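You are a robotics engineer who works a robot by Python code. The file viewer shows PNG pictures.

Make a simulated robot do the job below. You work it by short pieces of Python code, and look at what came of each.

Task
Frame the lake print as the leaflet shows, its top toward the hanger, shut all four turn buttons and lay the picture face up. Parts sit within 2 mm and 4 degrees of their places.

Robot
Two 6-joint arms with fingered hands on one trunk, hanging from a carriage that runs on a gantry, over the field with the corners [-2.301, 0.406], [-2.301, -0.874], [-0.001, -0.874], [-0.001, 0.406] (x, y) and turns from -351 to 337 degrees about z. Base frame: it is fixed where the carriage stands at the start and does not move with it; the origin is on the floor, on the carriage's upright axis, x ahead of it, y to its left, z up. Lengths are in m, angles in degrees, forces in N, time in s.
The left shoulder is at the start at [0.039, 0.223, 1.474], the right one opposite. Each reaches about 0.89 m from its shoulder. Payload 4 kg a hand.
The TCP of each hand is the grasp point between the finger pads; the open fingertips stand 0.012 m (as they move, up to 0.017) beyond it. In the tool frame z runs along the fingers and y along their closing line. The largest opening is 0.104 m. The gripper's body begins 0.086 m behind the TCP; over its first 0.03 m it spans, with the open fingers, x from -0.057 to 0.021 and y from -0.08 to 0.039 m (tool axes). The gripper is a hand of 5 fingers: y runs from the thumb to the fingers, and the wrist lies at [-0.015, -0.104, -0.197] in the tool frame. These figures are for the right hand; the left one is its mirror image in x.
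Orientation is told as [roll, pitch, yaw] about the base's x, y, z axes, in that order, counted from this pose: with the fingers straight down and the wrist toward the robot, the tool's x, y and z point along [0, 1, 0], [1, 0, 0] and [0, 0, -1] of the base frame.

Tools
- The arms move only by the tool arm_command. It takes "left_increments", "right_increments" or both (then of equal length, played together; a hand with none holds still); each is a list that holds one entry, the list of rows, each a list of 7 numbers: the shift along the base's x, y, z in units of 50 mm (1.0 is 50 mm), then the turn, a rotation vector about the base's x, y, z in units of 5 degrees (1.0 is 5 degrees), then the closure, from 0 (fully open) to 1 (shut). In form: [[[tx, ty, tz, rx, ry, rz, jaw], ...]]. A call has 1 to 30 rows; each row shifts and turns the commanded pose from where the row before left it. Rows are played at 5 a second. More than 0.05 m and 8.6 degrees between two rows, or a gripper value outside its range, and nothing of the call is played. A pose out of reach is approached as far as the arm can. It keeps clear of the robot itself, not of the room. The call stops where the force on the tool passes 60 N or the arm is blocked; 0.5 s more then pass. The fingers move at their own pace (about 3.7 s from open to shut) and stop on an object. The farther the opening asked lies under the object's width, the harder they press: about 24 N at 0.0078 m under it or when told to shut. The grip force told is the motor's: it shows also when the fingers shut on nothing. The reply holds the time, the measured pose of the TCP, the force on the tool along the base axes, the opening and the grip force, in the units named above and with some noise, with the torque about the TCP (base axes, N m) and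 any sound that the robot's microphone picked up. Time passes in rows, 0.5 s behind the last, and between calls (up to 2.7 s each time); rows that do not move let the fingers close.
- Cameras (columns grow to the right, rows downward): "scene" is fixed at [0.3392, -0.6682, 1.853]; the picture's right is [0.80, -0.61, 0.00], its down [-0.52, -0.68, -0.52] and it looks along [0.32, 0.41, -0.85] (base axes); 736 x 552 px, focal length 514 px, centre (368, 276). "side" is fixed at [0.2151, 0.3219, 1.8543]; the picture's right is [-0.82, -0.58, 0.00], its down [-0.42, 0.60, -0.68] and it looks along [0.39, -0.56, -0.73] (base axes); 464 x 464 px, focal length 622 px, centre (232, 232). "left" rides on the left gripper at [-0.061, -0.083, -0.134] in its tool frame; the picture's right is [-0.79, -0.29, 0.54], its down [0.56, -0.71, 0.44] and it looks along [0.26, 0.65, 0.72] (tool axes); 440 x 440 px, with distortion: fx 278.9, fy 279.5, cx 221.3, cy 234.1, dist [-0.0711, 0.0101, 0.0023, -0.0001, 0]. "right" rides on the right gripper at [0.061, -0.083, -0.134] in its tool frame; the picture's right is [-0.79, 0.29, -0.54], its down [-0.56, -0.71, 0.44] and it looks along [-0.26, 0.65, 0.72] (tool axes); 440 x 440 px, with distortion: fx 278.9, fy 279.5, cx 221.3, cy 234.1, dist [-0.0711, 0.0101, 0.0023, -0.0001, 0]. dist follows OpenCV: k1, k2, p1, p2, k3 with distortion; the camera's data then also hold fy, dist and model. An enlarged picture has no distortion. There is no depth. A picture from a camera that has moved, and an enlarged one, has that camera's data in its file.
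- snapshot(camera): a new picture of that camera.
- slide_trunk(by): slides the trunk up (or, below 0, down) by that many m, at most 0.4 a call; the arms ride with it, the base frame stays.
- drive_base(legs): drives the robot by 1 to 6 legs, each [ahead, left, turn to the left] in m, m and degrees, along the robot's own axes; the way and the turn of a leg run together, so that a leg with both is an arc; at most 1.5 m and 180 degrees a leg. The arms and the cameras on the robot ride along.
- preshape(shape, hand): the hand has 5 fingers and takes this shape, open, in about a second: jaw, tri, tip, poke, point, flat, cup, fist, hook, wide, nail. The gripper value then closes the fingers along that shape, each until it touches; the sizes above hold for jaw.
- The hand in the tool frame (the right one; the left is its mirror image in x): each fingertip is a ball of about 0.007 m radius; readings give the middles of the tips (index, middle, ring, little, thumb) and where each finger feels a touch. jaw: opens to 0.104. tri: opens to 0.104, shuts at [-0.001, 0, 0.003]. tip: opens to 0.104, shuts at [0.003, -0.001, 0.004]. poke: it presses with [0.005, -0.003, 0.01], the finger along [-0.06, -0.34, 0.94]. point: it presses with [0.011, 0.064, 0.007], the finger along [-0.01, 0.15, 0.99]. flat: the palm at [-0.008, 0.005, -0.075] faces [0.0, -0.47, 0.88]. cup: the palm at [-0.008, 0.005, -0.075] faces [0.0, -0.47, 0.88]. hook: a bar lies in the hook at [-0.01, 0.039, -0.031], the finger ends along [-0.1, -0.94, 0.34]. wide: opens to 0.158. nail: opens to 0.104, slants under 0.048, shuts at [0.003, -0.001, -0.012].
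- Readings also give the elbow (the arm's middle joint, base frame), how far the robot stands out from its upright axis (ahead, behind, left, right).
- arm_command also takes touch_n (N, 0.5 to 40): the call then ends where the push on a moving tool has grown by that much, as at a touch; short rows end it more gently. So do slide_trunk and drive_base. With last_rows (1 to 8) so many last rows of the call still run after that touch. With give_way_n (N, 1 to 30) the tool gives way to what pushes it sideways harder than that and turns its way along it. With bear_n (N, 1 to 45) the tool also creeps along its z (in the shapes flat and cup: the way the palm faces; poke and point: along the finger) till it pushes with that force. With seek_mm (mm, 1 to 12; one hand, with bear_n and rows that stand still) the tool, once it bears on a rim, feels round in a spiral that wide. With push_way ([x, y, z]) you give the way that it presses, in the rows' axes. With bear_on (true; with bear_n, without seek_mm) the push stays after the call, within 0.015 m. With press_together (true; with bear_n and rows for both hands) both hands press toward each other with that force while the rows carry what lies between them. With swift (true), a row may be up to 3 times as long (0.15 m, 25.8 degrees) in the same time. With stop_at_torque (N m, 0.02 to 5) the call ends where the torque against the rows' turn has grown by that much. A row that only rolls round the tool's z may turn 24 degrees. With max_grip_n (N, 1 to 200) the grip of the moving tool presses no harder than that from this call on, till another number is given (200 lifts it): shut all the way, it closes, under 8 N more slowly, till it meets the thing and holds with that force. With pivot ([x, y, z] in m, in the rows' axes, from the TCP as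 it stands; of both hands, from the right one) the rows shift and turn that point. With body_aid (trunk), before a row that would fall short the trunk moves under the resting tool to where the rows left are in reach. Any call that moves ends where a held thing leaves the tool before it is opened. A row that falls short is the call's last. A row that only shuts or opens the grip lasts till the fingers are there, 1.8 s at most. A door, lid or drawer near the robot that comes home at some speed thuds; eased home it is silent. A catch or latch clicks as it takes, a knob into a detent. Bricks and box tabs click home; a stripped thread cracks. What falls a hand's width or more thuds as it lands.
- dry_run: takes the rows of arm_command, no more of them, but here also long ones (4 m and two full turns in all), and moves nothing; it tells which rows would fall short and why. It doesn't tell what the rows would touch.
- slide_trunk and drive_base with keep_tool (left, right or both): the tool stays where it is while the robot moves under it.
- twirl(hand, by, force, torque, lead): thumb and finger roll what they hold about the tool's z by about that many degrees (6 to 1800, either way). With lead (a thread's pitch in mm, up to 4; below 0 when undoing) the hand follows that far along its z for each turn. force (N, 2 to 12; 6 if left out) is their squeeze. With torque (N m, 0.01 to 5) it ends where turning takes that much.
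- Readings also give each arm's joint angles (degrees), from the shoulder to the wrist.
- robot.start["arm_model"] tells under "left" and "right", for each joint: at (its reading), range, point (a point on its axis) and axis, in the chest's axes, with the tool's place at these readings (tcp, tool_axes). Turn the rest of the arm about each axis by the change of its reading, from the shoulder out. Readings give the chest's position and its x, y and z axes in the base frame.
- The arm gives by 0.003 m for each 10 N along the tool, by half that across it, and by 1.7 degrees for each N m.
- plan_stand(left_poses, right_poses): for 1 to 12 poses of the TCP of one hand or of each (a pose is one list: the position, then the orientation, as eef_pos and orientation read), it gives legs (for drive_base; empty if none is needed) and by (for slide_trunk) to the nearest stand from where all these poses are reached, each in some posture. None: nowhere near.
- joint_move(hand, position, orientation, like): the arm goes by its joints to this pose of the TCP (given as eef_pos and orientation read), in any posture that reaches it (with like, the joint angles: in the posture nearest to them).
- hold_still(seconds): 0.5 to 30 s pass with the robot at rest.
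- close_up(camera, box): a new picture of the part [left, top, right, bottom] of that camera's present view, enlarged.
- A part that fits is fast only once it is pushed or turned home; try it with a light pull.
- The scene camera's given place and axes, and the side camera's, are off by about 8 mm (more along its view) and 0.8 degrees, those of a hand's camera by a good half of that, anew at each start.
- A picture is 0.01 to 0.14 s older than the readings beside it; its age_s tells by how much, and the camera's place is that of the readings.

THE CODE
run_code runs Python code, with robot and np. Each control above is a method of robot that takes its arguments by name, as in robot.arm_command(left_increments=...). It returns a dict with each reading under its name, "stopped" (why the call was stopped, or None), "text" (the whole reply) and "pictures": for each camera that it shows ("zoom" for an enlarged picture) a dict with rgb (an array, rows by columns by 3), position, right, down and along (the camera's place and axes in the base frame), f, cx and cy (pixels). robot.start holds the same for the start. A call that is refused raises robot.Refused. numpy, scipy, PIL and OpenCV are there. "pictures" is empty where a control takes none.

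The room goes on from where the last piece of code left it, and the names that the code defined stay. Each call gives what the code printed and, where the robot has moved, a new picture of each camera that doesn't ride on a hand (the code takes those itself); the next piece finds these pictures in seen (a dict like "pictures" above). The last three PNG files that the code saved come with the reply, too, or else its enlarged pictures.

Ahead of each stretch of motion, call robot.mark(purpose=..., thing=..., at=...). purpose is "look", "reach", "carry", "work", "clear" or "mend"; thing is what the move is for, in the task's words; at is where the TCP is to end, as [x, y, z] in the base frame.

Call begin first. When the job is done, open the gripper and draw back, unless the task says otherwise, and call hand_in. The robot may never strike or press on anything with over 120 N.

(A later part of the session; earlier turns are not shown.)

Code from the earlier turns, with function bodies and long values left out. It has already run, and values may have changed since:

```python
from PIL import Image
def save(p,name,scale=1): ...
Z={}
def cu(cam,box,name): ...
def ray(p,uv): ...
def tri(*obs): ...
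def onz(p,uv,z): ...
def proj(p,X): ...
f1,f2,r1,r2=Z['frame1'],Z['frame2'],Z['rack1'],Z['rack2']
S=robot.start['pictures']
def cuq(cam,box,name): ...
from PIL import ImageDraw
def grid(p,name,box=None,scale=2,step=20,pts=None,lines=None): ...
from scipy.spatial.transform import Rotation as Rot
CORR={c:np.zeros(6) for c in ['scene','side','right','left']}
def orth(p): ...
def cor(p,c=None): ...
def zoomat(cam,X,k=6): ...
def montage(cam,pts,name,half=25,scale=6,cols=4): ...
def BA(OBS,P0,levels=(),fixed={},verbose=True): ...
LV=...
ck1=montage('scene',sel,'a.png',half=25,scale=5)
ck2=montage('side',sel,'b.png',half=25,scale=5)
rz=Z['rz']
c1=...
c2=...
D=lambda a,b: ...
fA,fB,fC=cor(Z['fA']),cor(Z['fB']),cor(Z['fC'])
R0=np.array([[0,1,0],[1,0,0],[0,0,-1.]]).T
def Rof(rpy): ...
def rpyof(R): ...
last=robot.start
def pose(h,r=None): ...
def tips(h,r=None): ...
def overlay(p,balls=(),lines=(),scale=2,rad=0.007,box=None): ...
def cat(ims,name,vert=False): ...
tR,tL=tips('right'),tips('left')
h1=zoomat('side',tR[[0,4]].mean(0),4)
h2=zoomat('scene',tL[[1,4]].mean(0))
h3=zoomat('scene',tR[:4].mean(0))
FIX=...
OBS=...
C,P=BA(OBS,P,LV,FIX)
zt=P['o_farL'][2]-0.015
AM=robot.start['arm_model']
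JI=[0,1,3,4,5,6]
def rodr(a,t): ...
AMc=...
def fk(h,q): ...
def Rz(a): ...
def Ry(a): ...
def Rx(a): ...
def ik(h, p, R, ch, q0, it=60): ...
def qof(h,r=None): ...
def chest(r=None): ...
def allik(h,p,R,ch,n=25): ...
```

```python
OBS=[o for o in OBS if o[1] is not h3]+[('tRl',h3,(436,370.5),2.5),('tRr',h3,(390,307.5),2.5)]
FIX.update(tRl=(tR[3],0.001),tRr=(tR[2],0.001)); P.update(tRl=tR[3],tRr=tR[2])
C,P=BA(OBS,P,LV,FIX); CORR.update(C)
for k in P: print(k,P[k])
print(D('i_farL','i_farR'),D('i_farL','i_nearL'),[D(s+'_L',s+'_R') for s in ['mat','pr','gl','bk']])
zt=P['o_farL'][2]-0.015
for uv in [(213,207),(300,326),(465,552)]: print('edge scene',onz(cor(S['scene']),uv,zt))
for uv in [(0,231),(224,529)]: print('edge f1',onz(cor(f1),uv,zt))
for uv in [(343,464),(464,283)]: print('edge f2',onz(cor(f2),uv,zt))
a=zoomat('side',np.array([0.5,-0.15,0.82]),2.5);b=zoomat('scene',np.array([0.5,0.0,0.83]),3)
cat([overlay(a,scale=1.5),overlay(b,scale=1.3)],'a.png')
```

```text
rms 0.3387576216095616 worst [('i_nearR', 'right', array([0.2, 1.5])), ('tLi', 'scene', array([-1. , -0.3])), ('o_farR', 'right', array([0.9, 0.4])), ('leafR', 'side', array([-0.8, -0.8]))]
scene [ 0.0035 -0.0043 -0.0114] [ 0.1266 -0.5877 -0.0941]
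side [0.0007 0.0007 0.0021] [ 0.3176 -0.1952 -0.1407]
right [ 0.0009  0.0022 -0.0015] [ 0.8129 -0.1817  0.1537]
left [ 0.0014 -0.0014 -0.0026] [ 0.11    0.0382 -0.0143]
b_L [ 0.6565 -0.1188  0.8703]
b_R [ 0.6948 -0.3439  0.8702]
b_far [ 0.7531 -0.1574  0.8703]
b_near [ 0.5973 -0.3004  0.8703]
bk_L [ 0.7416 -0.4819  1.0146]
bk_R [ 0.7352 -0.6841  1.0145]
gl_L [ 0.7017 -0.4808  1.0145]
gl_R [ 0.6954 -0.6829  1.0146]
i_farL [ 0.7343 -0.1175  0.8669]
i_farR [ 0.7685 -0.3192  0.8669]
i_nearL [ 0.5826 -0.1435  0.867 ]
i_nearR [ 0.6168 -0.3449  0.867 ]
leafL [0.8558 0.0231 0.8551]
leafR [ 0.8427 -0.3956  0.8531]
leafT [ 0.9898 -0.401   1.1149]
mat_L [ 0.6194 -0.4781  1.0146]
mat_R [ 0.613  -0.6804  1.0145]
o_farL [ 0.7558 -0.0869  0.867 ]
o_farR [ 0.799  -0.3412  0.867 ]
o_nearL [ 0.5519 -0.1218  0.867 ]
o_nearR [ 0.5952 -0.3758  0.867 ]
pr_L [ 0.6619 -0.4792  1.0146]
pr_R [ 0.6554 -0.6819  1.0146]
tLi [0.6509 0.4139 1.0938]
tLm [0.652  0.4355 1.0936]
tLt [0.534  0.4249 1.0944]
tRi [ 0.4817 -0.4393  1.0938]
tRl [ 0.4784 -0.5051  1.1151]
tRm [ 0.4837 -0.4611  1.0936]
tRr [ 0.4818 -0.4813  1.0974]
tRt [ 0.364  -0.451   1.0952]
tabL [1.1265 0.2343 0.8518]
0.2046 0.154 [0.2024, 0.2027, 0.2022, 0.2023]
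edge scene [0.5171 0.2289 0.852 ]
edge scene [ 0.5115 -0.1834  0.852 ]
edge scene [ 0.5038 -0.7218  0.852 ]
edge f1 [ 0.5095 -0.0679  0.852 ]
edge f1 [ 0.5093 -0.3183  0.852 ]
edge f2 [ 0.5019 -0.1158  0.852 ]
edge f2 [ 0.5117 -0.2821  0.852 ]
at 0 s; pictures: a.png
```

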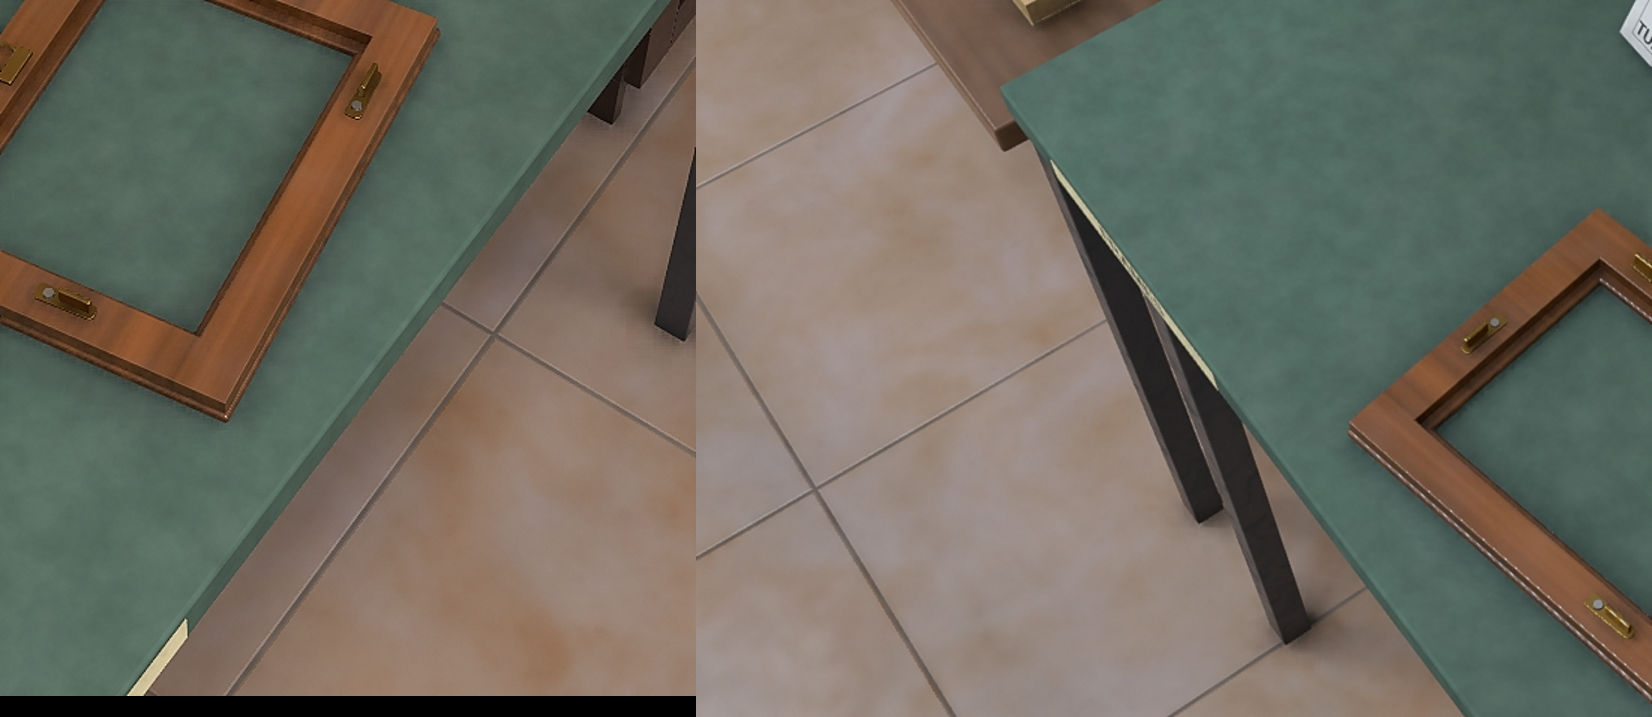

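```python
oc=np.mean([P[k] for k in LV[0]],0); ang0=np.degrees(np.arctan2(*(P['o_farL']+P['o_farR']-P['o_nearL']-P['o_nearR'])[[1,0]]))
print(oc,ang0)
for k in LV[0]+LV[1]: print(k,Rz(-ang0)@(P[k]-oc))
def frot(s,u0,c1=(0.586,-0.24)):
    a=ang0+(180-ang0)*s; w=1-(1-s)**2
    c=np.array([oc[0]+(c1[0]-oc[0])*w,oc[1]+(c1[1]-oc[1])*w,0.866])
    return c+Rz(a)@[u0,-0.1157,0],Rof([0,0,a-90])
def chk(h,poses,ch,q0,pr=True):
    q=q0
    for p,R in poses:
        q,e,pts=ik(h,p,R,ch,q)
        if pr: print(np.round(p,3),rpyof(R).round(0),q.round(0),round(e,4),'elbow',pts[2].round(2),'wrist',pts[4].round(2))
    return q
for ch in [(0,-0.16,1.26,0)]:
    print(ch)
    q=chk('right',[frot(s,-0.045) for s in np.linspace(0,1,9)],ch,[40,10,50,0,-60,0])
    q=chk('right',[([0.738,-0.583,1.0],Rof([0,0,-2])),([0.698,-0.583,1.04],Rof([0,0,-2])),([0.698,-0.36,1.05],Rof([0,0,-2])),([0.6,-0.3,1.0],Rof([0,-40,0])),([0.525,-0.24,0.895],Rof([0,-75,0])),([0.47,-0.24,0.89],Rof([0,-75,0])),([0.45,-0.24,0.86],Rof([0,-89,0]))],ch,[40,10,50,0,-60,0])
    q=chk('left',[([0.65,0.0,0.95],Rof([0,-10,-60])),([0.65,-0.24,0.86],Rof([0,-10,-60])),([0.65,-0.24,0.86],Rof([0,-10,-45])),([0.68,-0.18,0.87],Rof([0,-10,-45]))],ch,qof('left'))
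```

```text
[ 0.6755 -0.2313  0.867 ] 9.672662947396407
o_farL [0.1034 0.1289 0.    ]
o_farR [ 0.1033 -0.129   0.    ]
o_nearR [-0.1035 -0.1289 -0.    ]
o_nearL [-0.1034  0.1288 -0.    ]
i_farL [ 0.0771  0.1023 -0.    ]
i_farR [ 0.0769 -0.1022 -0.    ]
i_nearR [-0.0769 -0.1021  0.    ]
i_nearL [-0.0769  0.1022 -0.    ]
b_far [0.0889 0.0598 0.0033]
b_R [ 0.0001 -0.1142  0.0032]
b_near [-0.0887 -0.0549  0.0033]
b_L [0.0002 0.1142 0.0033]
(0, -0.16, 1.26, 0)
[ 0.651 -0.353  0.866] [  0.   0. -80.] [ 49. -17.  38. -48. -91.  94.] 0.0 elbow [ 0.31 -0.28  1.07] wrist [ 0.62 -0.25  1.06]
[ 0.675 -0.356  0.866] [  0.   0. -59.] [ 45. -16.  45. -46. -79.  73.] 0.0 elbow [ 0.3  -0.29  1.05] wrist [ 0.61 -0.27  1.06]
[ 0.7   -0.342  0.866] [  0.   0. -38.] [ 45. -15.  47. -39. -69.  52.] 0.0 elbow [ 0.3  -0.29  1.05] wrist [ 0.61 -0.29  1.06]
[ 0.719 -0.313  0.866] [  0.   0. -16.] [ 46. -15.  47. -28. -61.  30.] 0.0 elbow [ 0.3  -0.3   1.05] wrist [ 0.61 -0.3   1.06]
[ 0.727 -0.273  0.866] [0. 0. 5.] [ 49. -15.  45. -14. -58.   6.] 0.0 elbow [ 0.31 -0.3   1.06] wrist [ 0.62 -0.3   1.06]
[ 0.722 -0.228  0.866] [ 0.  0. 26.] [ 52. -15.  43.   1. -59. -17.] 0.0 elbow [ 0.32 -0.29  1.08] wrist [ 0.64 -0.29  1.06]
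[ 0.703 -0.185  0.866] [ 0.  0. 47.] [ 55. -16.  39.  13. -64. -39.] 0.0 elbow [ 0.33 -0.29  1.09] wrist [ 0.64 -0.27  1.06]
[ 0.671 -0.148  0.866] [ 0.  0. 69.] [ 58. -17.  34.  22. -72. -59.] 0.0 elbow [ 0.33 -0.28  1.11] wrist [ 0.65 -0.25  1.06]
[ 0.631 -0.124  0.866] [ 0.  0. 90.] [ 59. -19.  32.  26. -82. -76.] 0.0 elbow [ 0.33 -0.27  1.12] wrist [ 0.65 -0.23  1.06]
[ 0.738 -0.583  1.   ] [ 0.  0. -2.] [ 62.  15.  47.  13. -73.  -9.] 0.0 elbow [ 0.35 -0.47  1.13] wrist [ 0.63 -0.59  1.2 ]
[ 0.698 -0.583  1.04 ] [ 0.  0. -2.] [ 55.  18.  66.  15. -86.  -5.] 0.0001 elbow [ 0.33 -0.49  1.1 ] wrist [ 0.59 -0.59  1.24]
[ 0.698 -0.36   1.05 ] [ 0.  0. -2.] [ 53.  -9.  74. -10. -91.   4.] 0.0 elbow [ 0.33 -0.33  1.08] wrist [ 0.59 -0.37  1.25]
[ 0.6 -0.3  1. ] [  0. -40.   0.] [ 10. -23. 114. -16. -45. -17.] 0.0559 elbow [ 0.12 -0.25  0.95] wrist [ 0.39 -0.35  1.08]
[ 0.525 -0.24   0.895] [  0. -75.   0.] [ -11.  -10.   92.  164.  -30. -172.] 0.0182 elbow [ 0.01 -0.32  0.92] wrist [ 0.31 -0.26  0.84]
[ 0.47 -0.24  0.89] [  0. -75.   0.] [ -20.  -12.   99.  164.  -33. -172.] 0.0131 elbow [-0.05 -0.31  0.93] wrist [ 0.25 -0.26  0.84]
[ 0.45 -0.24  0.86] [  0. -89.   0.] [ -14.   -8.   77.  164.  -62. -172.] 0.0492 elbow [-0.01 -0.33  0.92] wrist [ 0.24 -0.26  0.75]
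[0.65 0.   0.95] [  0. -10. -60.] [ 42.   2.  79.  41. -93. -48.] 0.0 elbow [0.29 0.07 1.03] wrist [0.59 0.13 1.13]
[ 0.65 -0.24  0.86] [  0. -10. -60.] [ 44. -23.  53.  17. -66. -51.] 0.0136 elbow [ 0.28 -0.07  1.05] wrist [ 0.6  -0.1   1.03]
[ 0.65 -0.24  0.86] [  0. -10. -45.] [ 37. -23.  61.   3. -61. -36.] 0.0728 elbow [ 0.25 -0.07  1.03] wrist [ 0.57 -0.08  1.03]
[ 0.68 -0.18  0.87] [  0. -10. -45.] [ 42. -21.  59.  12. -63. -38.] 0.0 elbow [ 0.28 -0.06  1.04] wrist [ 0.59 -0.07  1.05]
at 0 s; pictures: none, as the robot has not moved
```

```python
ch=(0,0,1.26,0)
q=chk('right',[frot(s,-0.04,(0.586,-0.28)) for s in np.linspace(0,1,5)],ch,[40,10,50,0,-60,0])
for psi,ch,fy in [(20,(0,-0.22,1.26,0),-0.28),(25,(0,-0.23,1.26,0),-0.28)]:
    print(psi,ch)
    G=Rof([psi,0,0])
    L=[([0.738,-0.583,1.0],Rz(-2)@G),([0.698,-0.583,1.04],Rz(-2)@G),([0.698,-0.36,1.05],Rz(-2)@G)]
    for t in [80,60,45,35,25,15]:
        L.append((np.array([0.662,fy,0.857])+0.14*np.array([-np.cos(np.radians(t)),0,np.sin(np.radians(t))]),Ry(t-90)@G))
    L+=[([0.48,fy,0.89],Ry(-70)@G),([0.45,fy,0.86],Ry(-85)@G)]
    q=chk('right',L,ch,[40,10,50,0,-60,0])
    q=chk('left',[([0.62,0.0,0.98],Rof([0,-10,-60])),([0.655,fy+0.02,0.86],Rof([0,-10,-70])),([0.655,fy+0.02,0.86],Ry(-15)@Rof([0,-15,-75])),([0.655,fy,0.86],Ry(-15)@Rof([0,-15,-85]))],ch,qof('left'))
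sc=cor(S['scene'])
for z in [0.75,0.8]: print(z,onz(sc,(228,186),z),onz(sc,(292,157),z),onz(sc,(175,85),z))
print('shade top',tri((sc,(286,86)),(cor(Z['l0']),(216,206))),'berry',tri((sc,(217,143)),(cor(Z['l0']),(332,322))))
```

```text
[ 0.656 -0.352  0.866] [  0.   0. -80.] [ 47.  -2.  44. -38. -86.  83.] 0.0 elbow [ 0.31 -0.21  1.05] wrist [ 0.62 -0.25  1.06]
[ 0.703 -0.355  0.866] [  0.   0. -38.] [ 45.   2.  50. -21. -66.  40.] 0.0 elbow [ 0.31 -0.24  1.04] wrist [ 0.61 -0.3   1.06]
[ 0.727 -0.298  0.866] [0. 0. 5.] [ 48.   4.  50.   7. -62.  -8.] 0.0 elbow [ 0.32 -0.25  1.05] wrist [ 0.62 -0.32  1.06]
[ 0.699 -0.219  0.866] [ 0.  0. 47.] [ 51.   3.  49.  30. -76. -50.] 0.0 elbow [ 0.33 -0.24  1.07] wrist [ 0.64 -0.31  1.06]
[ 0.626 -0.164  0.866] [ 0.  0. 90.] [  50.   -0.   52.   37. -100.  -82.] 0.0001 elbow [ 0.32 -0.22  1.06] wrist [ 0.64 -0.27  1.06]
20 (0, -0.22, 1.26, 0)
[ 0.738 -0.583  1.   ] [20.  0. -2.] [ 60.  16.  50.  31. -76.  -1.] 0.0 elbow [ 0.34 -0.54  1.12] wrist [ 0.63 -0.66  1.18]
[ 0.698 -0.583  1.04 ] [20.  0. -2.] [ 53.  19.  70.  33. -87.   6.] 0.0 elbow [ 0.32 -0.56  1.09] wrist [ 0.59 -0.66  1.22]
[ 0.698 -0.36   1.05 ] [20.  0. -2.] [ 51.  -9.  79.   6. -90.  16.] 0.0 elbow [ 0.32 -0.39  1.07] wrist [ 0.59 -0.44  1.23]
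[ 0.638 -0.28   0.995] [ 20. -10.   0.] [ 32. -23.  95.  -7. -79.   7.] 0.0124 elbow [ 0.23 -0.31  1.01] wrist [ 0.5  -0.37  1.15]
[ 0.592 -0.28   0.978] [ 20. -30.   0.] [ 12. -23. 112.  -3. -59. -12.] 0.0717 elbow [ 0.14 -0.31  0.96] wrist [ 0.41 -0.4   1.08]
[ 0.563 -0.28   0.956] [ 20. -45.   0.] [ -1. -23. 117.  16. -41. -33.] 0.0613 elbow [ 0.06 -0.31  0.94] wrist [ 0.36 -0.4   1.  ]
[ 0.547 -0.28   0.937] [ 20. -55.   0.] [ -8. -23. 117.  41. -30. -53.] 0.0263 elbow [ 0.03 -0.31  0.94] wrist [ 0.34 -0.38  0.95]
[ 0.535 -0.28   0.916] [ 20. -65.   0.] [-11. -17. 112.  83. -22. -86.] 0.0 elbow [ 0.01 -0.34  0.93] wrist [ 0.33 -0.36  0.9 ]
[ 0.527 -0.28   0.893] [ 20. -75.   0.] [  -8.   -5.   96.  142.  -31. -138.] 0.0 elbow [ 0.02 -0.41  0.92] wrist [ 0.33 -0.36  0.84]
[ 0.48 -0.28  0.89] [ 20. -70.   0.] [ -18.   -8.  108.  127.  -26. -124.] 0.0 elbow [-0.04 -0.4   0.93] wrist [ 0.28 -0.36  0.85]
[ 0.45 -0.28  0.86] [ 20. -85.   0.] [ -14.   -3.   85.  157.  -54. -156.] 0.0 elbow [-0.01 -0.42  0.92] wrist [ 0.26 -0.36  0.77]
[0.62 0.   0.98] [  0. -10. -60.] [ 40.  11.  88.  51. -98. -44.] 0.0 elbow [0.28 0.07 1.02] wrist [0.56 0.13 1.16]
[ 0.655 -0.26   0.86 ] [  0. -10. -70.] [ 48. -18.  48.  29. -73. -62.] 0.0 elbow [ 0.3  -0.1   1.06] wrist [ 0.62 -0.13  1.04]
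[ 0.655 -0.26   0.86 ] [ 15. -18. -79.] [ 39. -17.  62.  35. -70. -78.] 0.0 elbow [ 0.27 -0.1   1.02] wrist [ 0.59 -0.11  1.01]
[ 0.655 -0.28   0.86 ] [ 16. -16. -89.] [ 46. -17.  50.  37. -73. -86.] 0.0 elbow [ 0.3  -0.1   1.05] wrist [ 0.61 -0.13  1.02]
25 (0, -0.23, 1.26, 0)
[ 0.738 -0.583  1.   ] [25.  0. -2.] [ 60.  17.  50.  36. -75.   0.] 0.0 elbow [ 0.34 -0.55  1.12] wrist [ 0.63 -0.68  1.17]
[ 0.698 -0.583  1.04 ] [25.  0. -2.] [ 52.  20.  70.  38. -86.   9.] 0.0 elbow [ 0.31 -0.57  1.09] wrist [ 0.59 -0.68  1.21]
[ 0.698 -0.36   1.05 ] [25.  0. -2.] [ 50.  -8.  80.  11. -89.  18.] 0.0 elbow [ 0.32 -0.41  1.06] wrist [ 0.59 -0.45  1.22]
[ 0.638 -0.28   0.995] [ 25. -10.   0.] [ 31. -23.  96.  -2. -78.   9.] 0.0018 elbow [ 0.23 -0.32  1.  ] wrist [ 0.51 -0.38  1.15]
[ 0.592 -0.28   0.978] [ 25. -30.   0.] [ 12. -23. 112.   3. -59. -11.] 0.0564 elbow [ 0.14 -0.32  0.96] wrist [ 0.42 -0.41  1.07]
[ 0.563 -0.28   0.956] [ 25. -45.   0.] [ -1. -23. 117.  22. -43. -32.] 0.0451 elbow [ 0.07 -0.32  0.94] wrist [ 0.37 -0.41  1.  ]
[ 0.547 -0.28   0.937] [ 25. -55.  -0.] [ -7. -23. 116.  46. -32. -52.] 0.0102 elbow [ 0.03 -0.32  0.94] wrist [ 0.35 -0.38  0.95]
[ 0.535 -0.28   0.916] [ 25. -65.  -0.] [-10. -15. 111.  85. -25. -84.] 0.0 elbow [ 0.01 -0.37  0.93] wrist [ 0.33 -0.38  0.89]
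[ 0.527 -0.28   0.893] [ 25. -75.   0.] [  -7.   -5.   96.  136.  -33. -130.] 0.0 elbow [ 0.03 -0.43  0.92] wrist [ 0.33 -0.38  0.84]
[ 0.48 -0.28  0.89] [ 25. -70.   0.] [ -17.   -7.  108.  122.  -29. -117.] 0.0 elbow [-0.03 -0.41  0.92] wrist [ 0.28 -0.38  0.85]
[ 0.45 -0.28  0.86] [ 25. -85.  -0.] [ -13.   -3.   85.  153.  -55. -150.] 0.0 elbow [-0.01 -0.44  0.92] wrist [ 0.27 -0.38  0.77]
[0.62 0.   0.98] [  0. -10. -60.] [ 40.  13.  88.  52. -98. -44.] 0.0 elbow [0.28 0.07 1.02] wrist [0.56 0.13 1.16]
[ 0.655 -0.26   0.86 ] [  0. -10. -70.] [ 48. -17.  49.  29. -74. -62.] 0.0 elbow [ 0.3  -0.11  1.06] wrist [ 0.62 -0.13  1.04]
[ 0.655 -0.26   0.86 ] [ 15. -18. -79.] [ 38. -16.  63.  36. -71. -78.] 0.0 elbow [ 0.27 -0.1   1.02] wrist [ 0.59 -0.11  1.01]
[ 0.655 -0.28   0.86 ] [ 16. -16. -89.] [ 45. -17.  52.  38. -74. -86.] 0.0 elbow [ 0.3  -0.1   1.05] wrist [ 0.61 -0.13  1.02]
0.75 [0.6054 0.3623 0.75  ] [0.8119 0.3472 0.75  ] [0.6788 0.8573 0.75  ]
0.8 [0.5936 0.3159 0.8   ] [0.7908 0.3015 0.8   ] [0.6637 0.7887 0.8   ]
shade top (array([0.8933, 0.4753, 0.8812]), [0.0009, 0.0009]) berry (array([0.6188, 0.3995, 0.8724]), [0.0077, 0.0077])
at 0 s; pictures: none, as the robot has not moved
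```

```python
for psi,ch,fy in [(25,(0,-0.215,1.27,0),-0.305)]:
    print(psi,ch)
    G=Rof([psi,0,0])
    L=[([0.738,-0.583,1.0],Rz(-2)@G),([0.698,-0.583,1.04],Rz(-2)@G),([0.698,-0.36,1.05],Rz(-2)@G)]
    for t in [80,70,60,52,45,35,25,15]:
        L.append((np.array([0.662,fy,0.857])+0.14*np.array([-np.cos(np.radians(t)),0,np.sin(np.radians(t))]),Ry(t-90)@G))
    L+=[([0.48,fy,0.89],Ry(-70)@G),([0.45,fy,0.86],Ry(-85)@G)]
    q=chk('right',L,ch,[40,10,50,0,-60,0])
    q=chk('left',[([0.62,0.0,0.98],Rof([0,-10,-60])),([0.655,fy+0.02,0.86],Ry(-10)@Rof([0,-15,-75])),([0.655,fy+0.03,0.86],Ry(-10)@Rof([0,-15,-80])),([0.655,fy+0.02,0.86],Ry(-10)@Rof([0,-20,-80]))],ch,qof('left'))
from scipy.spatial.transform import Slerp
from scipy.ndimage import gaussian_filter1d
CMD={h:pose(h) for h in ['left','right']}; JAW={'left':0.0,'right':0.0}
def dense(way,blend=0.02):
    # way: list of (p,R,jaw); straight pieces, corners rounded by about blend
    ps=np.array([w[0] for w in way],float); Rs=Rot.from_matrix(np.array([w[1] for w in way])); js=np.array([w[2] for w in way],float)
    d=np.maximum(np.hypot(np.linalg.norm(np.diff(ps,axis=0),axis=1),0.25*(Rs[1:]*Rs[:-1].inv()).magnitude()),1e-5)
    s=np.concatenate([[0],np.cumsum(d)]); u=np.linspace(0,s[-1],600); u[-1]=s[-1]
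    Q=Slerp(s,Rs)(u).as_quat()
    for i in range(1,len(Q)):
        if Q[i]@Q[i-1]<0: Q[i]*=-1
    X=np.column_stack([np.interp(u,s,ps[:,i]) for i in range(3)]+[Q])
    if blend and len(way)>2:
        sg=min(blend/(u[1]-u[0]),100); n=len(X)-1
        Xp=np.vstack([2*X[0]-X[:0:-1],X,2*X[-1]-X[-2::-1]]); X=gaussian_filter1d(Xp,sg,axis=0)[n:2*n+1]
    return np.column_stack([X,np.interp(u,s,js)]),s[-1]
def ease(n):
    if n<=2: return np.linspace(0,1,n+1)
    k=min(3,n//2); v=np.minimum(1,np.minimum(np.arange(1,n+1),np.arange(n,0,-1))/(k+0.5)); return np.concatenate([[0],np.cumsum(v)/v.sum()])
def sample(X,n):
    t=ease(n)*(len(X)-1); Y=np.column_stack([np.interp(t,np.arange(len(X)),X[:,i]) for i in range(8)])
    return [(y[:3],Rot.from_quat(y[3:7]).as_matrix(),float(np.clip(y[7],0,1))) for y in Y]
def torows(L):
    return [[float(x) for x in list((b[0]-a[0])/0.05)+list(np.degrees(Rot.from_matrix(b[1]@a[1].T).as_rotvec())/5)+[b[2]]] for a,b in zip(L[:-1],L[1:])]
def plan(ways,v=0.16,blend=0.02,nmin=1,hold=0):
    Ds={h:dense([(*CMD[h],JAW[h])]+list(w),blend) for h,w in ways.items()}
    Lm=max(d[1] for d in Ds.values()); n=nmin
    while np.diff(ease(n)).max()*Lm>v*0.2: n+=1
    while True:
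        Ls={h:sample(Ds[h][0],n) for h in Ds}; rows={h:torows(Ls[h]) for h in Ls}
        if all(np.linalg.norm(r[:3])<0.99 and np.linalg.norm(r[3:6])<1.7 for h in rows for r in rows[h]): break
        n+=1
    for h in rows: rows[h]+=[[0,0,0,0,0,0,rows[h][-1][6]]]*hold
    return Ls,rows
def show(r=None,hs=('left','right')):
    r=r or last
    print('t',r['t'],'stopped:',r['stopped'],'chest',r['chest position'],[l for l in r['text'].split('\n') if 'sound' in l.lower() or 'heard' in l.lower()])
    for h in hs: print(h,r[h+'_eef_pos'],r[h+'_orientation'],'F',r[h+'_contact_force'],'M',r[h+'_moment'],'gap',r[h+'_finger_gap'],'grip',r[h+'_grip_force'],'q',r[h+'_joint angles'],{k:v for k,v in r.items() if k.startswith(h) and ('touch' in k or 'mean' in k)})
def sync(h): CMD[h]=pose(h)
def test(ways,**kw):
    Ls,rows=plan(ways,**kw)
    for h in Ls:
        q=qof(h);Q=[];E=[]
        for p,R,j in Ls[h]:
            q,e,pts=ik(h,p,R,chest(),q);Q.append(q);E.append(e)
        Q=np.array(Q);print(h,len(rows[h]),'rows; err',round(max(E),4),'qmin',Q.min(0).round(0),'qmax',Q.max(0).round(0),'step',np.abs(np.diff(Q,axis=0)).max(0).round(0))
    n=len(Ls[h]); idx=np.unique(np.linspace(0,n-1,min(n,31)).round().astype(int))
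    print(robot.dry_run(**{h+'_increments':[torows([Ls[h][i] for i in idx])] for h in Ls})['text'])
def go(ways,v=0.16,blend=0.02,nmin=1,hold=0,quiet=False,**kw):
    global last
    Ls,rows=plan(ways,v,blend,nmin,hold); n=len(next(iter(rows.values()))); m=int(np.ceil(n/np.ceil(n/30)))
    for i in range(0,n,m):
        last=robot.arm_command(**{h+'_increments':[rows[h][i:i+m]] for h in rows},**kw)
        if last['stopped']: break
    for h in Ls:
        JAW[h]=Ls[h][-1][2]
        if last['stopped']: sync(h)
        else:
            CMD[h]=Ls[h][-1][:2]; e=pose(h)[0]-CMD[h][0]
            if np.linalg.norm(e)>0.002: print('OFF',h,e)
    if not quiet or last['stopped']: show(hs=list(Ls))
    return last
def gap(w): return float(np.clip(1-w/0.104,0,1))
def snap(h):
    p=robot.snapshot(camera=h)['pictures'][h]; p['cam']=h; return p
RP=Ry(-10)@Rof([0,-15,-78])
pg,Rg=frot(0,-0.04)
W={'right':[([pg[0],pg[1],1.115],Rg,gap(0.062))],'left':[([0.62,0.21,1.18],RP,0)]}
test(W)
```

```text
25 (0, -0.215, 1.27, 0)
[ 0.738 -0.583  1.   ] [25.  0. -2.] [ 61.  18.  46.  37. -73.  -3.] 0.0001 elbow [ 0.34 -0.55  1.14] wrist [ 0.63 -0.68  1.17]
[ 0.698 -0.583  1.04 ] [25.  0. -2.] [ 52.  22.  68.  40. -84.   7.] 0.0 elbow [ 0.31 -0.56  1.1 ] wrist [ 0.59 -0.68  1.21]
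[ 0.698 -0.36   1.05 ] [25.  0. -2.] [ 49.  -6.  80.  13. -88.  18.] 0.0 elbow [ 0.32 -0.4   1.07] wrist [ 0.59 -0.45  1.22]
[ 0.638 -0.305  0.995] [ 25. -10.   0.] [ 30. -17.  98.   4. -79.   9.] 0.0 elbow [ 0.23 -0.34  1.  ] wrist [ 0.5  -0.4   1.15]
[ 0.614 -0.305  0.989] [ 25. -20.   0.] [ 21. -19. 107.   5. -71.   2.] 0.0 elbow [ 0.18 -0.32  0.98] wrist [ 0.46 -0.4   1.11]
[ 0.592 -0.305  0.978] [ 25. -30.   0.] [ 11. -21. 113.   9. -59.  -7.] 0.0 elbow [ 0.13 -0.31  0.96] wrist [ 0.42 -0.4   1.08]
[ 0.576 -0.305  0.967] [ 25. -38.  -0.] [  4. -21. 116.  17. -50. -16.] 0.0 elbow [ 0.09 -0.31  0.95] wrist [ 0.39 -0.4   1.04]
[ 0.563 -0.305  0.956] [ 25. -45.   0.] [ -1. -20. 117.  27. -41. -26.] 0.0001 elbow [ 0.06 -0.32  0.95] wrist [ 0.37 -0.4   1.  ]
[ 0.547 -0.305  0.937] [ 25. -55.  -0.] [ -7. -16. 116.  50. -30. -47.] 0.0 elbow [ 0.03 -0.35  0.94] wrist [ 0.35 -0.4   0.95]
[ 0.535 -0.305  0.916] [ 25. -65.  -0.] [ -9.  -5. 110.  95. -22. -85.] 0.0001 elbow [ 0.01 -0.41  0.93] wrist [ 0.33 -0.4   0.89]
[ 0.527 -0.305  0.893] [ 25. -75.   0.] [  -7.    2.   93.  146.  -34. -133.] 0.0 elbow [ 0.03 -0.45  0.93] wrist [ 0.33 -0.4   0.84]
[ 0.48  -0.305  0.89 ] [ 25. -70.   0.] [ -16.    2.  105.  137.  -28. -123.] 0.0 elbow [-0.02 -0.45  0.93] wrist [ 0.28 -0.4   0.85]
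[ 0.45  -0.305  0.86 ] [ 25. -85.  -0.] [ -12.    3.   82.  159.  -57. -150.] 0.0 elbow [-0.   -0.46  0.93] wrist [ 0.27 -0.4   0.77]
[0.62 0.   0.98] [  0. -10. -60.] [ 39.  10.  88.  50. -97. -44.] 0.0 elbow [0.28 0.07 1.03] wrist [0.56 0.13 1.16]
[ 0.655 -0.285  0.86 ] [ 10. -17. -78.] [ 44. -19.  52.  34. -67. -75.] 0.0 elbow [ 0.29 -0.1   1.05] wrist [ 0.6  -0.13  1.02]
[ 0.655 -0.275  0.86 ] [ 10. -16. -83.] [ 47. -17.  48.  37. -70. -80.] 0.0 elbow [ 0.3  -0.09  1.07] wrist [ 0.62 -0.12  1.02]
[ 0.655 -0.285  0.86 ] [ 11. -21. -84.] [ 47. -16.  46.  44. -69. -83.] 0.0 elbow [ 0.3  -0.09  1.07] wrist [ 0.62 -0.12  1.  ]
right 17 rows; err 0.0001 qmin [-25.  -2.  49. -38. -91.  30.] qmax [ 48.  67. 121.  36. -49.  79.] step [7. 9. 8. 7. 9. 7.]
left 17 rows; err 0.0001 qmin [ 23.  14.  83.  24. -96. -66.] qmax [ 39.  24.  95.  64. -76.  -0.] step [2. 1. 2. 4. 3. 5.]
every row is in reach
left fingertips at the last pose, as now bent (base frame): [[0.618, 0.152, 1.192], [0.639, 0.155, 1.195], [0.658, 0.16, 1.203], [0.677, 0.174, 1.222], [0.611, 0.265, 1.161]]
right fingertips at the last pose, as now bent (base frame): [[0.674, -0.408, 1.111], [0.654, -0.413, 1.11], [0.633, -0.416, 1.114], [0.609, -0.416, 1.132], [0.644, -0.295, 1.112]]
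at 0 s; pictures: scene, side
```

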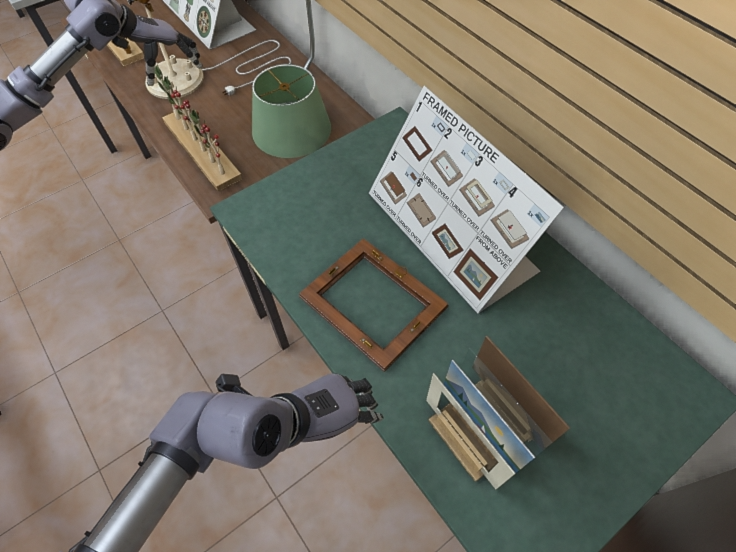

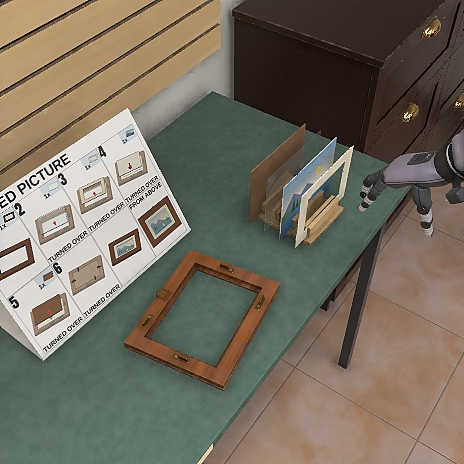

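```python
robot.mark(purpose='reach',thing='frame',at=[float(pg[0]),float(pg[1]),0.866])
go(W,v=0.2)
last=robot.slide_trunk(by=-0.205); show()
for h in CMD: CMD[h]=(CMD[h][0]+[0,0,-0.205],CMD[h][1]); print(h,pose(h)[0]-CMD[h][0])
print(last['text'])
rA=snap('right'); lA=snap('left'); tR=tips('right')
a=zoomat('side',pose('right')[0],4); b=zoomat('scene',pose('right')[0],4)
cat([overlay(a,tR,scale=1.6),overlay(b,tR,scale=1.35)],'a.png')
fl=lambda ks:[P[k] for k in ks+ks[:1]]
cat([overlay(x,[P[k] for k in LV[0]+LV[1]],rad=0.002) for x in (lA,rA)],'b.png')
```

```text
OFF right [-0.0038 -0.0007 -0.0005]
t 3.3 stopped: None chest [-0.0008, 0.0007, 1.4744] []
right [0.6517, -0.3528, 1.1145] [0.0, 0.0, -80.1] F [-0.2, -0.1, 0.3] M [-0.02, -0.04, 0.0] gap 0.0615 grip 0.0 q [47.7, -2.1, 0.0, 49.7, -38.0, -90.9, 78.7] {}
left [0.6201, 0.2096, 1.1792] [10.3, -17.0, -81.1] F [0.4, 0.6, 0.1] M [-0.04, 0.02, -0.02] gap 0.1039 grip 0.1 q [39.7, 14.0, 0.0, 83.0, 64.7, -96.5, -66.0] {}
t 6.4 stopped: None chest [-0.0011, 0.0004, 1.2696] []
left [0.6227, 0.2114, 0.9771] [10.3, -16.9, -81.0] F [0.5, 0.7, -0.4] M [0.01, 0.01, 0.01] gap 0.1039 grip 0.1 q [39.8, 14.0, 0.0, 83.0, 64.5, -96.5, -65.9] {}
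right [0.6524, -0.3523, 0.9097] [0.0, -0.1, -80.3] F [0.5, -0.7, 0.0] M [-0.02, 0.0, 0.01] gap 0.0615 grip 0.1 q [47.8, -2.1, 0.0, 49.4, -38.0, -90.8, 79.0] {}
left [0.0027 0.0014 0.0021]
right [-0.0031 -0.0002 -0.0003]
t: 6.4
left_eef_pos: [0.6227, 0.2114, 0.9771]
left_orientation: [10.3, -16.9, -81.0]
left_contact_force: [0.5, 0.7, -0.4]
left_moment: [0.01, 0.01, 0.01]
left_finger_gap: 0.1039
left_grip_force: 0.1
left_shape: jaw
left_fingertips: [[-0.0113, 0.0578, 0.0024], [0.0103, 0.0594, 0.0033], [0.0308, 0.0593, 0.0001], [0.0553, 0.0546, -0.0185], [0.0, -0.0584, 0.0025]]
left_joint angles: [39.8, 14.0, 0.0, 83.0, 64.5, -96.5, -65.9]
left_elbow: [0.2766, 0.3075, 1.0334]
right_eef_pos: [0.6524, -0.3523, 0.9097]
right_orientation: [0.0, -0.1, -80.3]
right_contact_force: [0.5, -0.7, 0.0]
right_moment: [-0.02, 0.0, 0.01]
right_finger_gap: 0.0615
right_grip_force: 0.1
right_shape: jaw
right_fingertips: [[0.0094, 0.038, 0.0044], [-0.0099, 0.0378, 0.004], [-0.0292, 0.0374, -0.0007], [-0.0505, 0.0392, -0.0115], [0.0, -0.0398, 0.0031]]
right_joint angles: [47.8, -2.1, 0.0, 49.4, -38.0, -90.8, 79.0]
right_elbow: [0.313, -0.2115, 1.0602]
trunk travel left (down, up): [-0.442, 0.358]
robot x, y, heading: [-0.0035, -0.0028, -0.0]
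stands out: [0.715, 0.094, 0.413, 0.424]
chest position: [-0.0011, 0.0004, 1.2696]
chest axes: [[1.0, 0.0, 0.0001], [0.0, 1.0, 0.0], [-0.0001, 0.0, 1.0]]
at 6 s; pictures: scene, side, a.png, b.png
```

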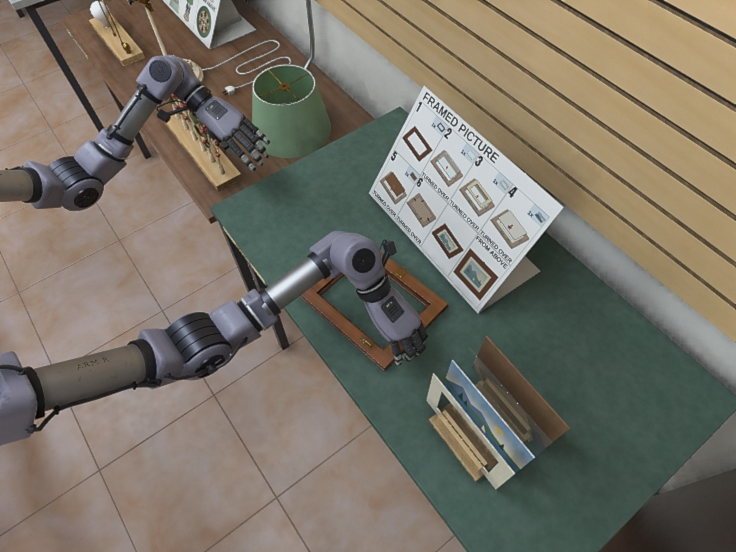

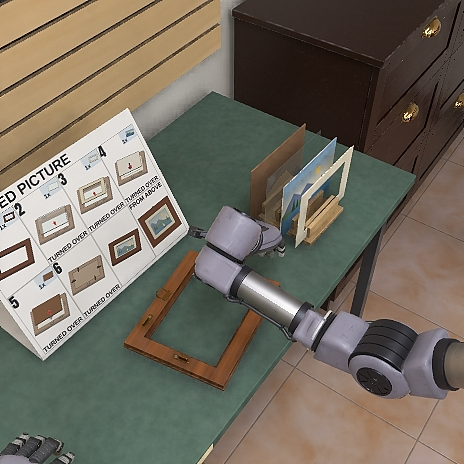

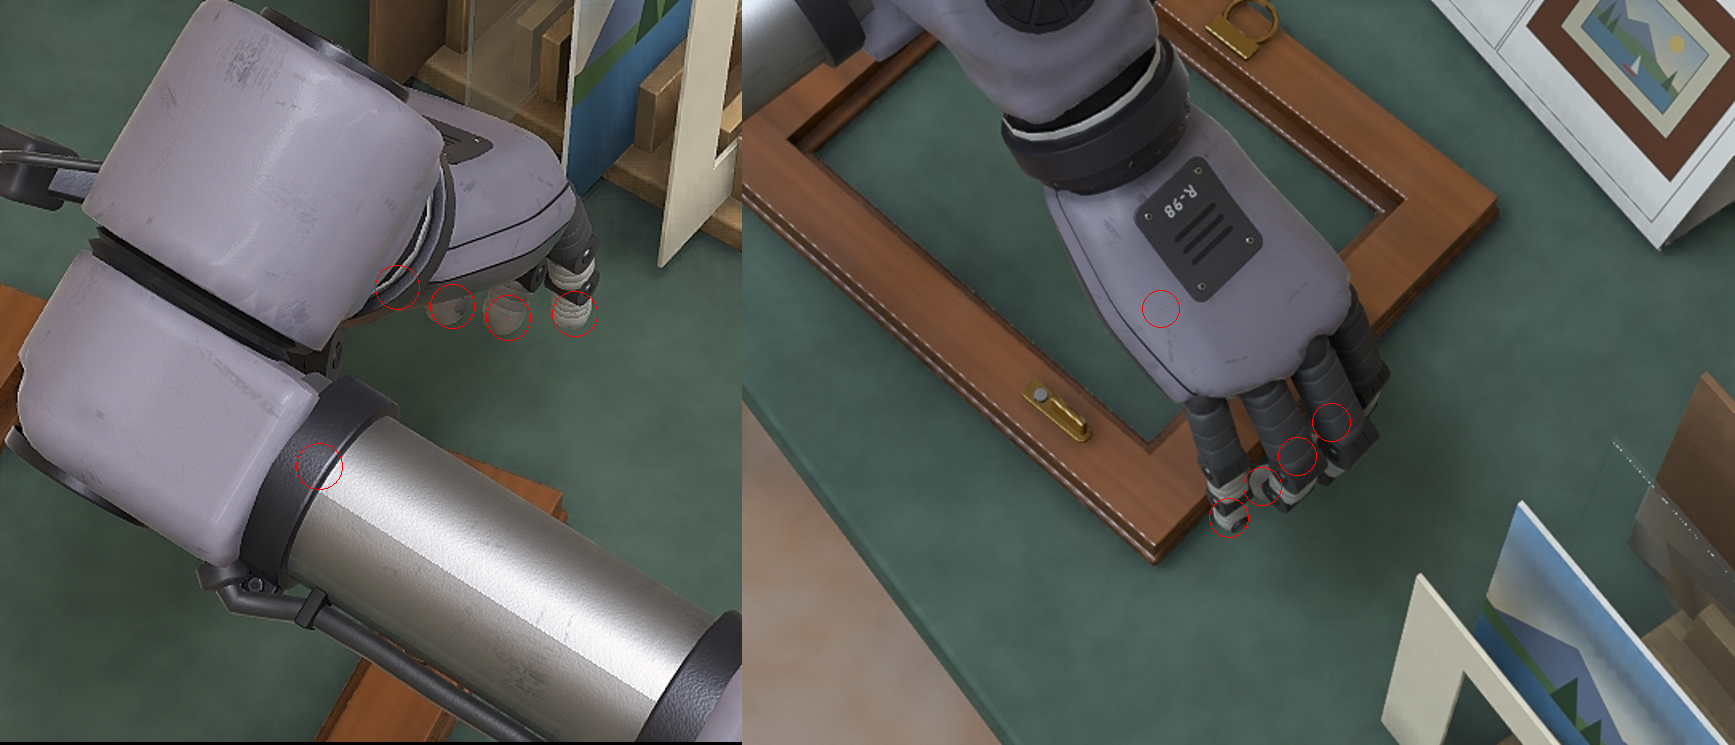

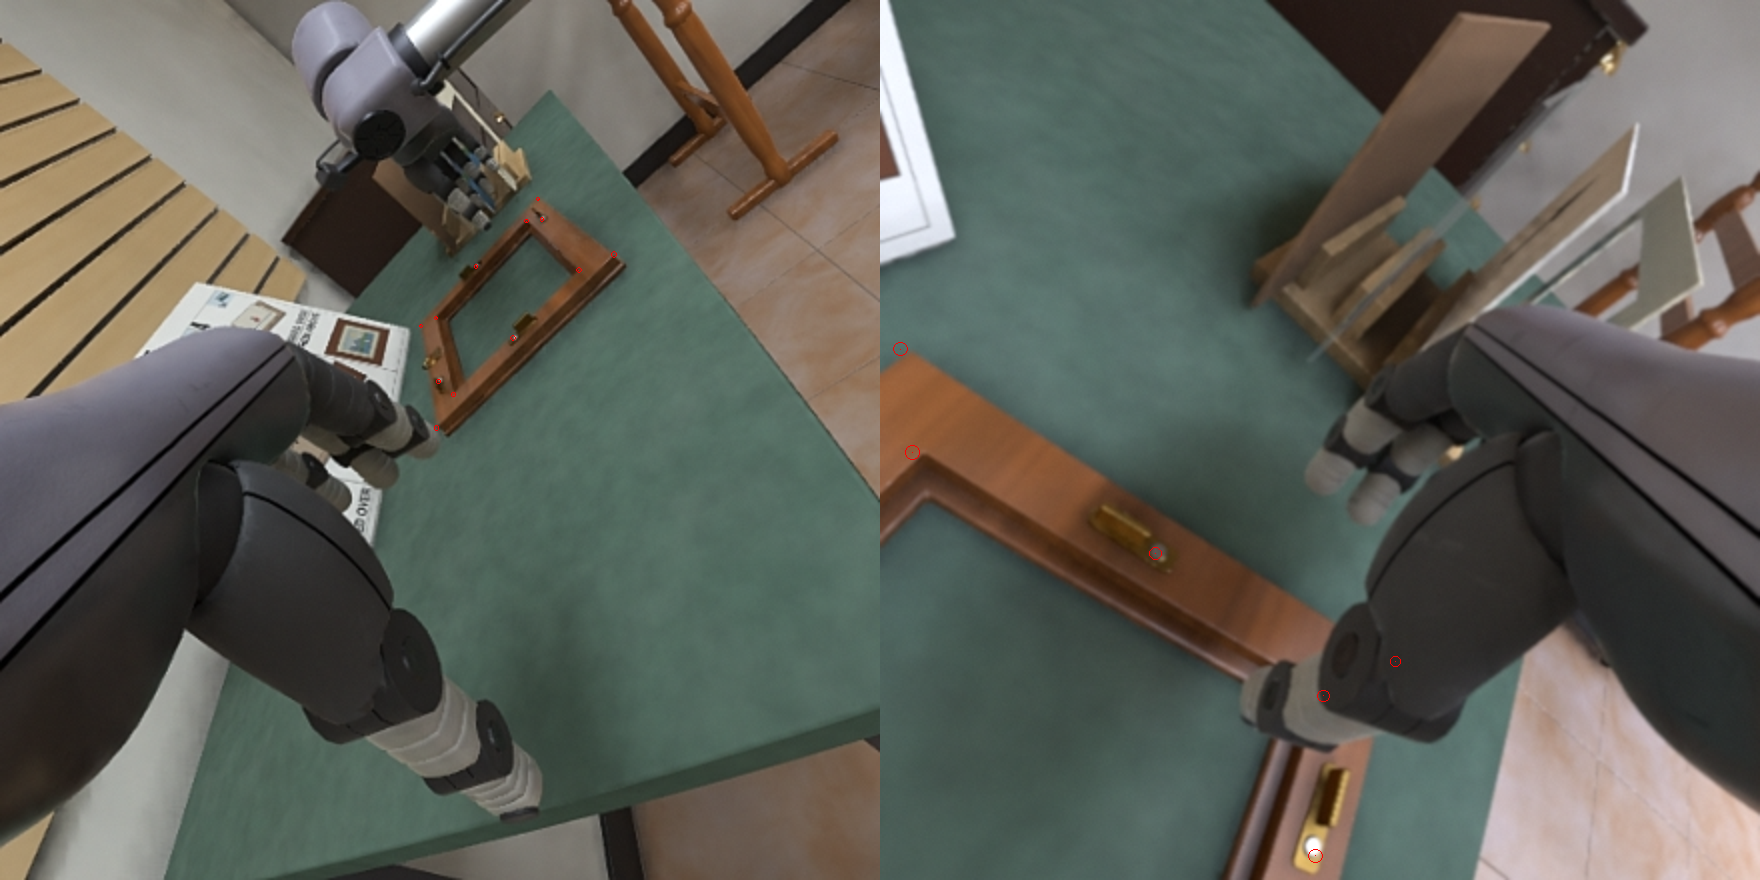

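```python
for k,c in {'b_R':(1158,553),'b_near':(1314,846),'i_farR':(923,454),'o_farR':(910,350),'bk_L':(1458,14),'bk_R':(1550,23),'pr_R':(1637,124),'pr_L':(1626,195),'mat_R':(1683,176),'mat_L':(1702,287)}.items():
    uv=((c[0]-880)/2,c[1]/2); print(k,proj(cor(rA),P[k])[0]-uv); OBS.append((k,rA,uv,0.8))
for k,c in {'b_L':(515,339),'b_near':(543,218),'o_nearL':(616,254),'b_far':(439,382),'o_nearR':(539,199)}.items(): OBS.append((k,lA,(c[0]/2,c[1]/2),0.8))
FIX.update(t2l=(tR[3],0.001),t2r=(tR[2],0.001)); P.update(t2l=tR[3],t2r=tR[2])
OBS+=[('t2l',a,(572/1.6,311/1.6),1.5),('t2r',a,(506/1.6,315/1.6),1.5),('t2l',b,((1230-742)/1.35,517/1.35),1.5)]
C,P=BA(OBS,P,LV,FIX); CORR.update(C)
for k in LV[0]+LV[2]: print(k,P[k])
print(D('i_farL','i_farR'),D('i_farL','i_nearL'),[D(s+'_L',s+'_R') for s in ['mat','pr','gl','bk']])
for i in range(3):
    r=robot.snapshot(camera='right'); print(list(r.keys())[:8],r.get('right_eef_pos'),r.get('t'))
```

```text
b_R [-1.39    0.2819]
b_near [0.7432 4.9871]
i_farR [-5.0405 -0.6238]
o_farR [-4.7432 -0.4969]
bk_L [ 2.6085 -5.6415]
bk_R [-0.0561 -2.5762]
pr_R [ 1.8449 -3.2029]
pr_L [ 2.1853 -6.0201]
mat_R [ 1.6736 -2.9008]
mat_L [ 4.4733 -5.5606]
rms 0.5499085918544547 worst [('bk_L', 'right', array([2.3, 0.3])), ('mat_L', 'right', array([ 0.5, -2.2])), ('bk_L', 'right', array([-1.9,  0.7])), ('pr_L', 'right', array([-1.9,  1.4]))]
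scene [ 0.002  -0.0048 -0.0135] [ 0.0709 -0.518  -0.0547]
side [ 0.0002  0.0014 -0.0005] [ 0.3273 -0.1559 -0.1131]
right [ 0.0001  0.001  -0.0057] [0.4798 0.0297 0.0146]
left [ 0.0014 -0.0014 -0.0022] [0.0694 0.0021 0.0412]
o_farL [ 0.756  -0.0865  0.8657]
o_farR [ 0.7991 -0.3416  0.8658]
o_nearR [ 0.5947 -0.376   0.8658]
o_nearL [ 0.5515 -0.1213  0.8657]
i_farL [ 0.7344 -0.1173  0.8657]
i_farR [ 0.7685 -0.3195  0.8657]
i_nearR [ 0.6164 -0.3451  0.8658]
i_nearL [ 0.5822 -0.1432  0.8657]
mat_L [ 0.6188 -0.4785  1.0139]
mat_R [ 0.6122 -0.6814  1.014 ]
pr_L [ 0.6614 -0.4797  1.014 ]
pr_R [ 0.6548 -0.6829  1.014 ]
gl_L [ 0.7013 -0.4813  1.0139]
gl_R [ 0.6949 -0.6839  1.0139]
bk_L [ 0.7414 -0.4824  1.0139]
bk_R [ 0.7348 -0.6852  1.0139]
0.2051 0.1544 [0.203, 0.2033, 0.2028, 0.2029]
['stopped', 'text', 'taken', 'pictures'] None None
['stopped', 'text', 'taken', 'pictures'] None None
['stopped', 'text', 'taken', 'pictures'] None None
at 6 s; pictures: none, as the robot has not moved
```

```python
oc=np.mean([P[k] for k in LV[0]],0); ang0=np.degrees(np.arctan2(*(P['o_farL']+P['o_farR']-P['o_nearL']-P['o_nearR'])[[1,0]]))
ZF=oc[2]; ZT=0.8505
for uv in [(0,231),(224,529)]: print('edge f1',onz(cor(f1),uv,ZT))
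def frot(s,u0=-0.04,c1=(0.586,-0.305)):
    a=ang0+(180-ang0)*s; w=1-(1-s)**2
    c=np.array([oc[0]+(c1[0]-oc[0])*w,oc[1]+(c1[1]-oc[1])*s,ZF+0.0027])
    return c+Rz(a)@[u0,-0.116,0],Rof([0,0,a-90])
sync('right');sync('left')
pg,Rg=frot(0)
go({'right':[(pg,Rg,gap(0.044))]},v=0.07)
go({'right':[(pg,Rg,gap(0.016))]},hold=1,max_grip_n=18)
print(last['right_fingertips'])
rB=snap('right'); lB=cuq('left',[170,60,330,220],'t')
cat([overlay(lB),overlay(rB)],'b.png')
```

```text
edge f1 [ 0.5091 -0.0672  0.8505]
edge f1 [ 0.5086 -0.3182  0.8505]
t 7.7 stopped: None chest [-0.0013, 0.0004, 1.2696] []
right [0.6548, -0.3525, 0.8676] [0.0, 0.0, -80.5] F [0.2, -0.6, 0.4] M [-0.05, -0.02, -0.04] gap 0.0427 grip 0.0 q [47.7, -2.0, 0.0, 41.8, -38.1, -84.8, 83.9] {}
t 9.1 stopped: None chest [-0.0013, 0.0005, 1.2696] []
right [0.6549, -0.3522, 0.8675] [0.0, 0.0, -80.4] F [-0.5, 0.4, 1.1] M [-0.01, 0.01, 0.05] gap 0.0222 grip 18.6 q [47.7, -2.0, 0.0, 41.9, -38.1, -84.8, 83.9] {'right_mean force': [0.17, 0.18, -0.05], 'right_touch': [[0.0073, 0.0146, 0.004], [-0.01, 0.0135, 0.004], [-0.0273, 0.0145, 0.0011], None, [-0.0001, -0.0135, 0.002]]}
[[0.0074, 0.0182, 0.0045], [-0.0097, 0.0196, 0.0037], [-0.0267, 0.0197, -0.0005], [-0.0462, 0.0144, -0.0114], [-0.0003, -0.0175, 0.0015]]
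at 9 s; pictures: scene, side, b.png
```

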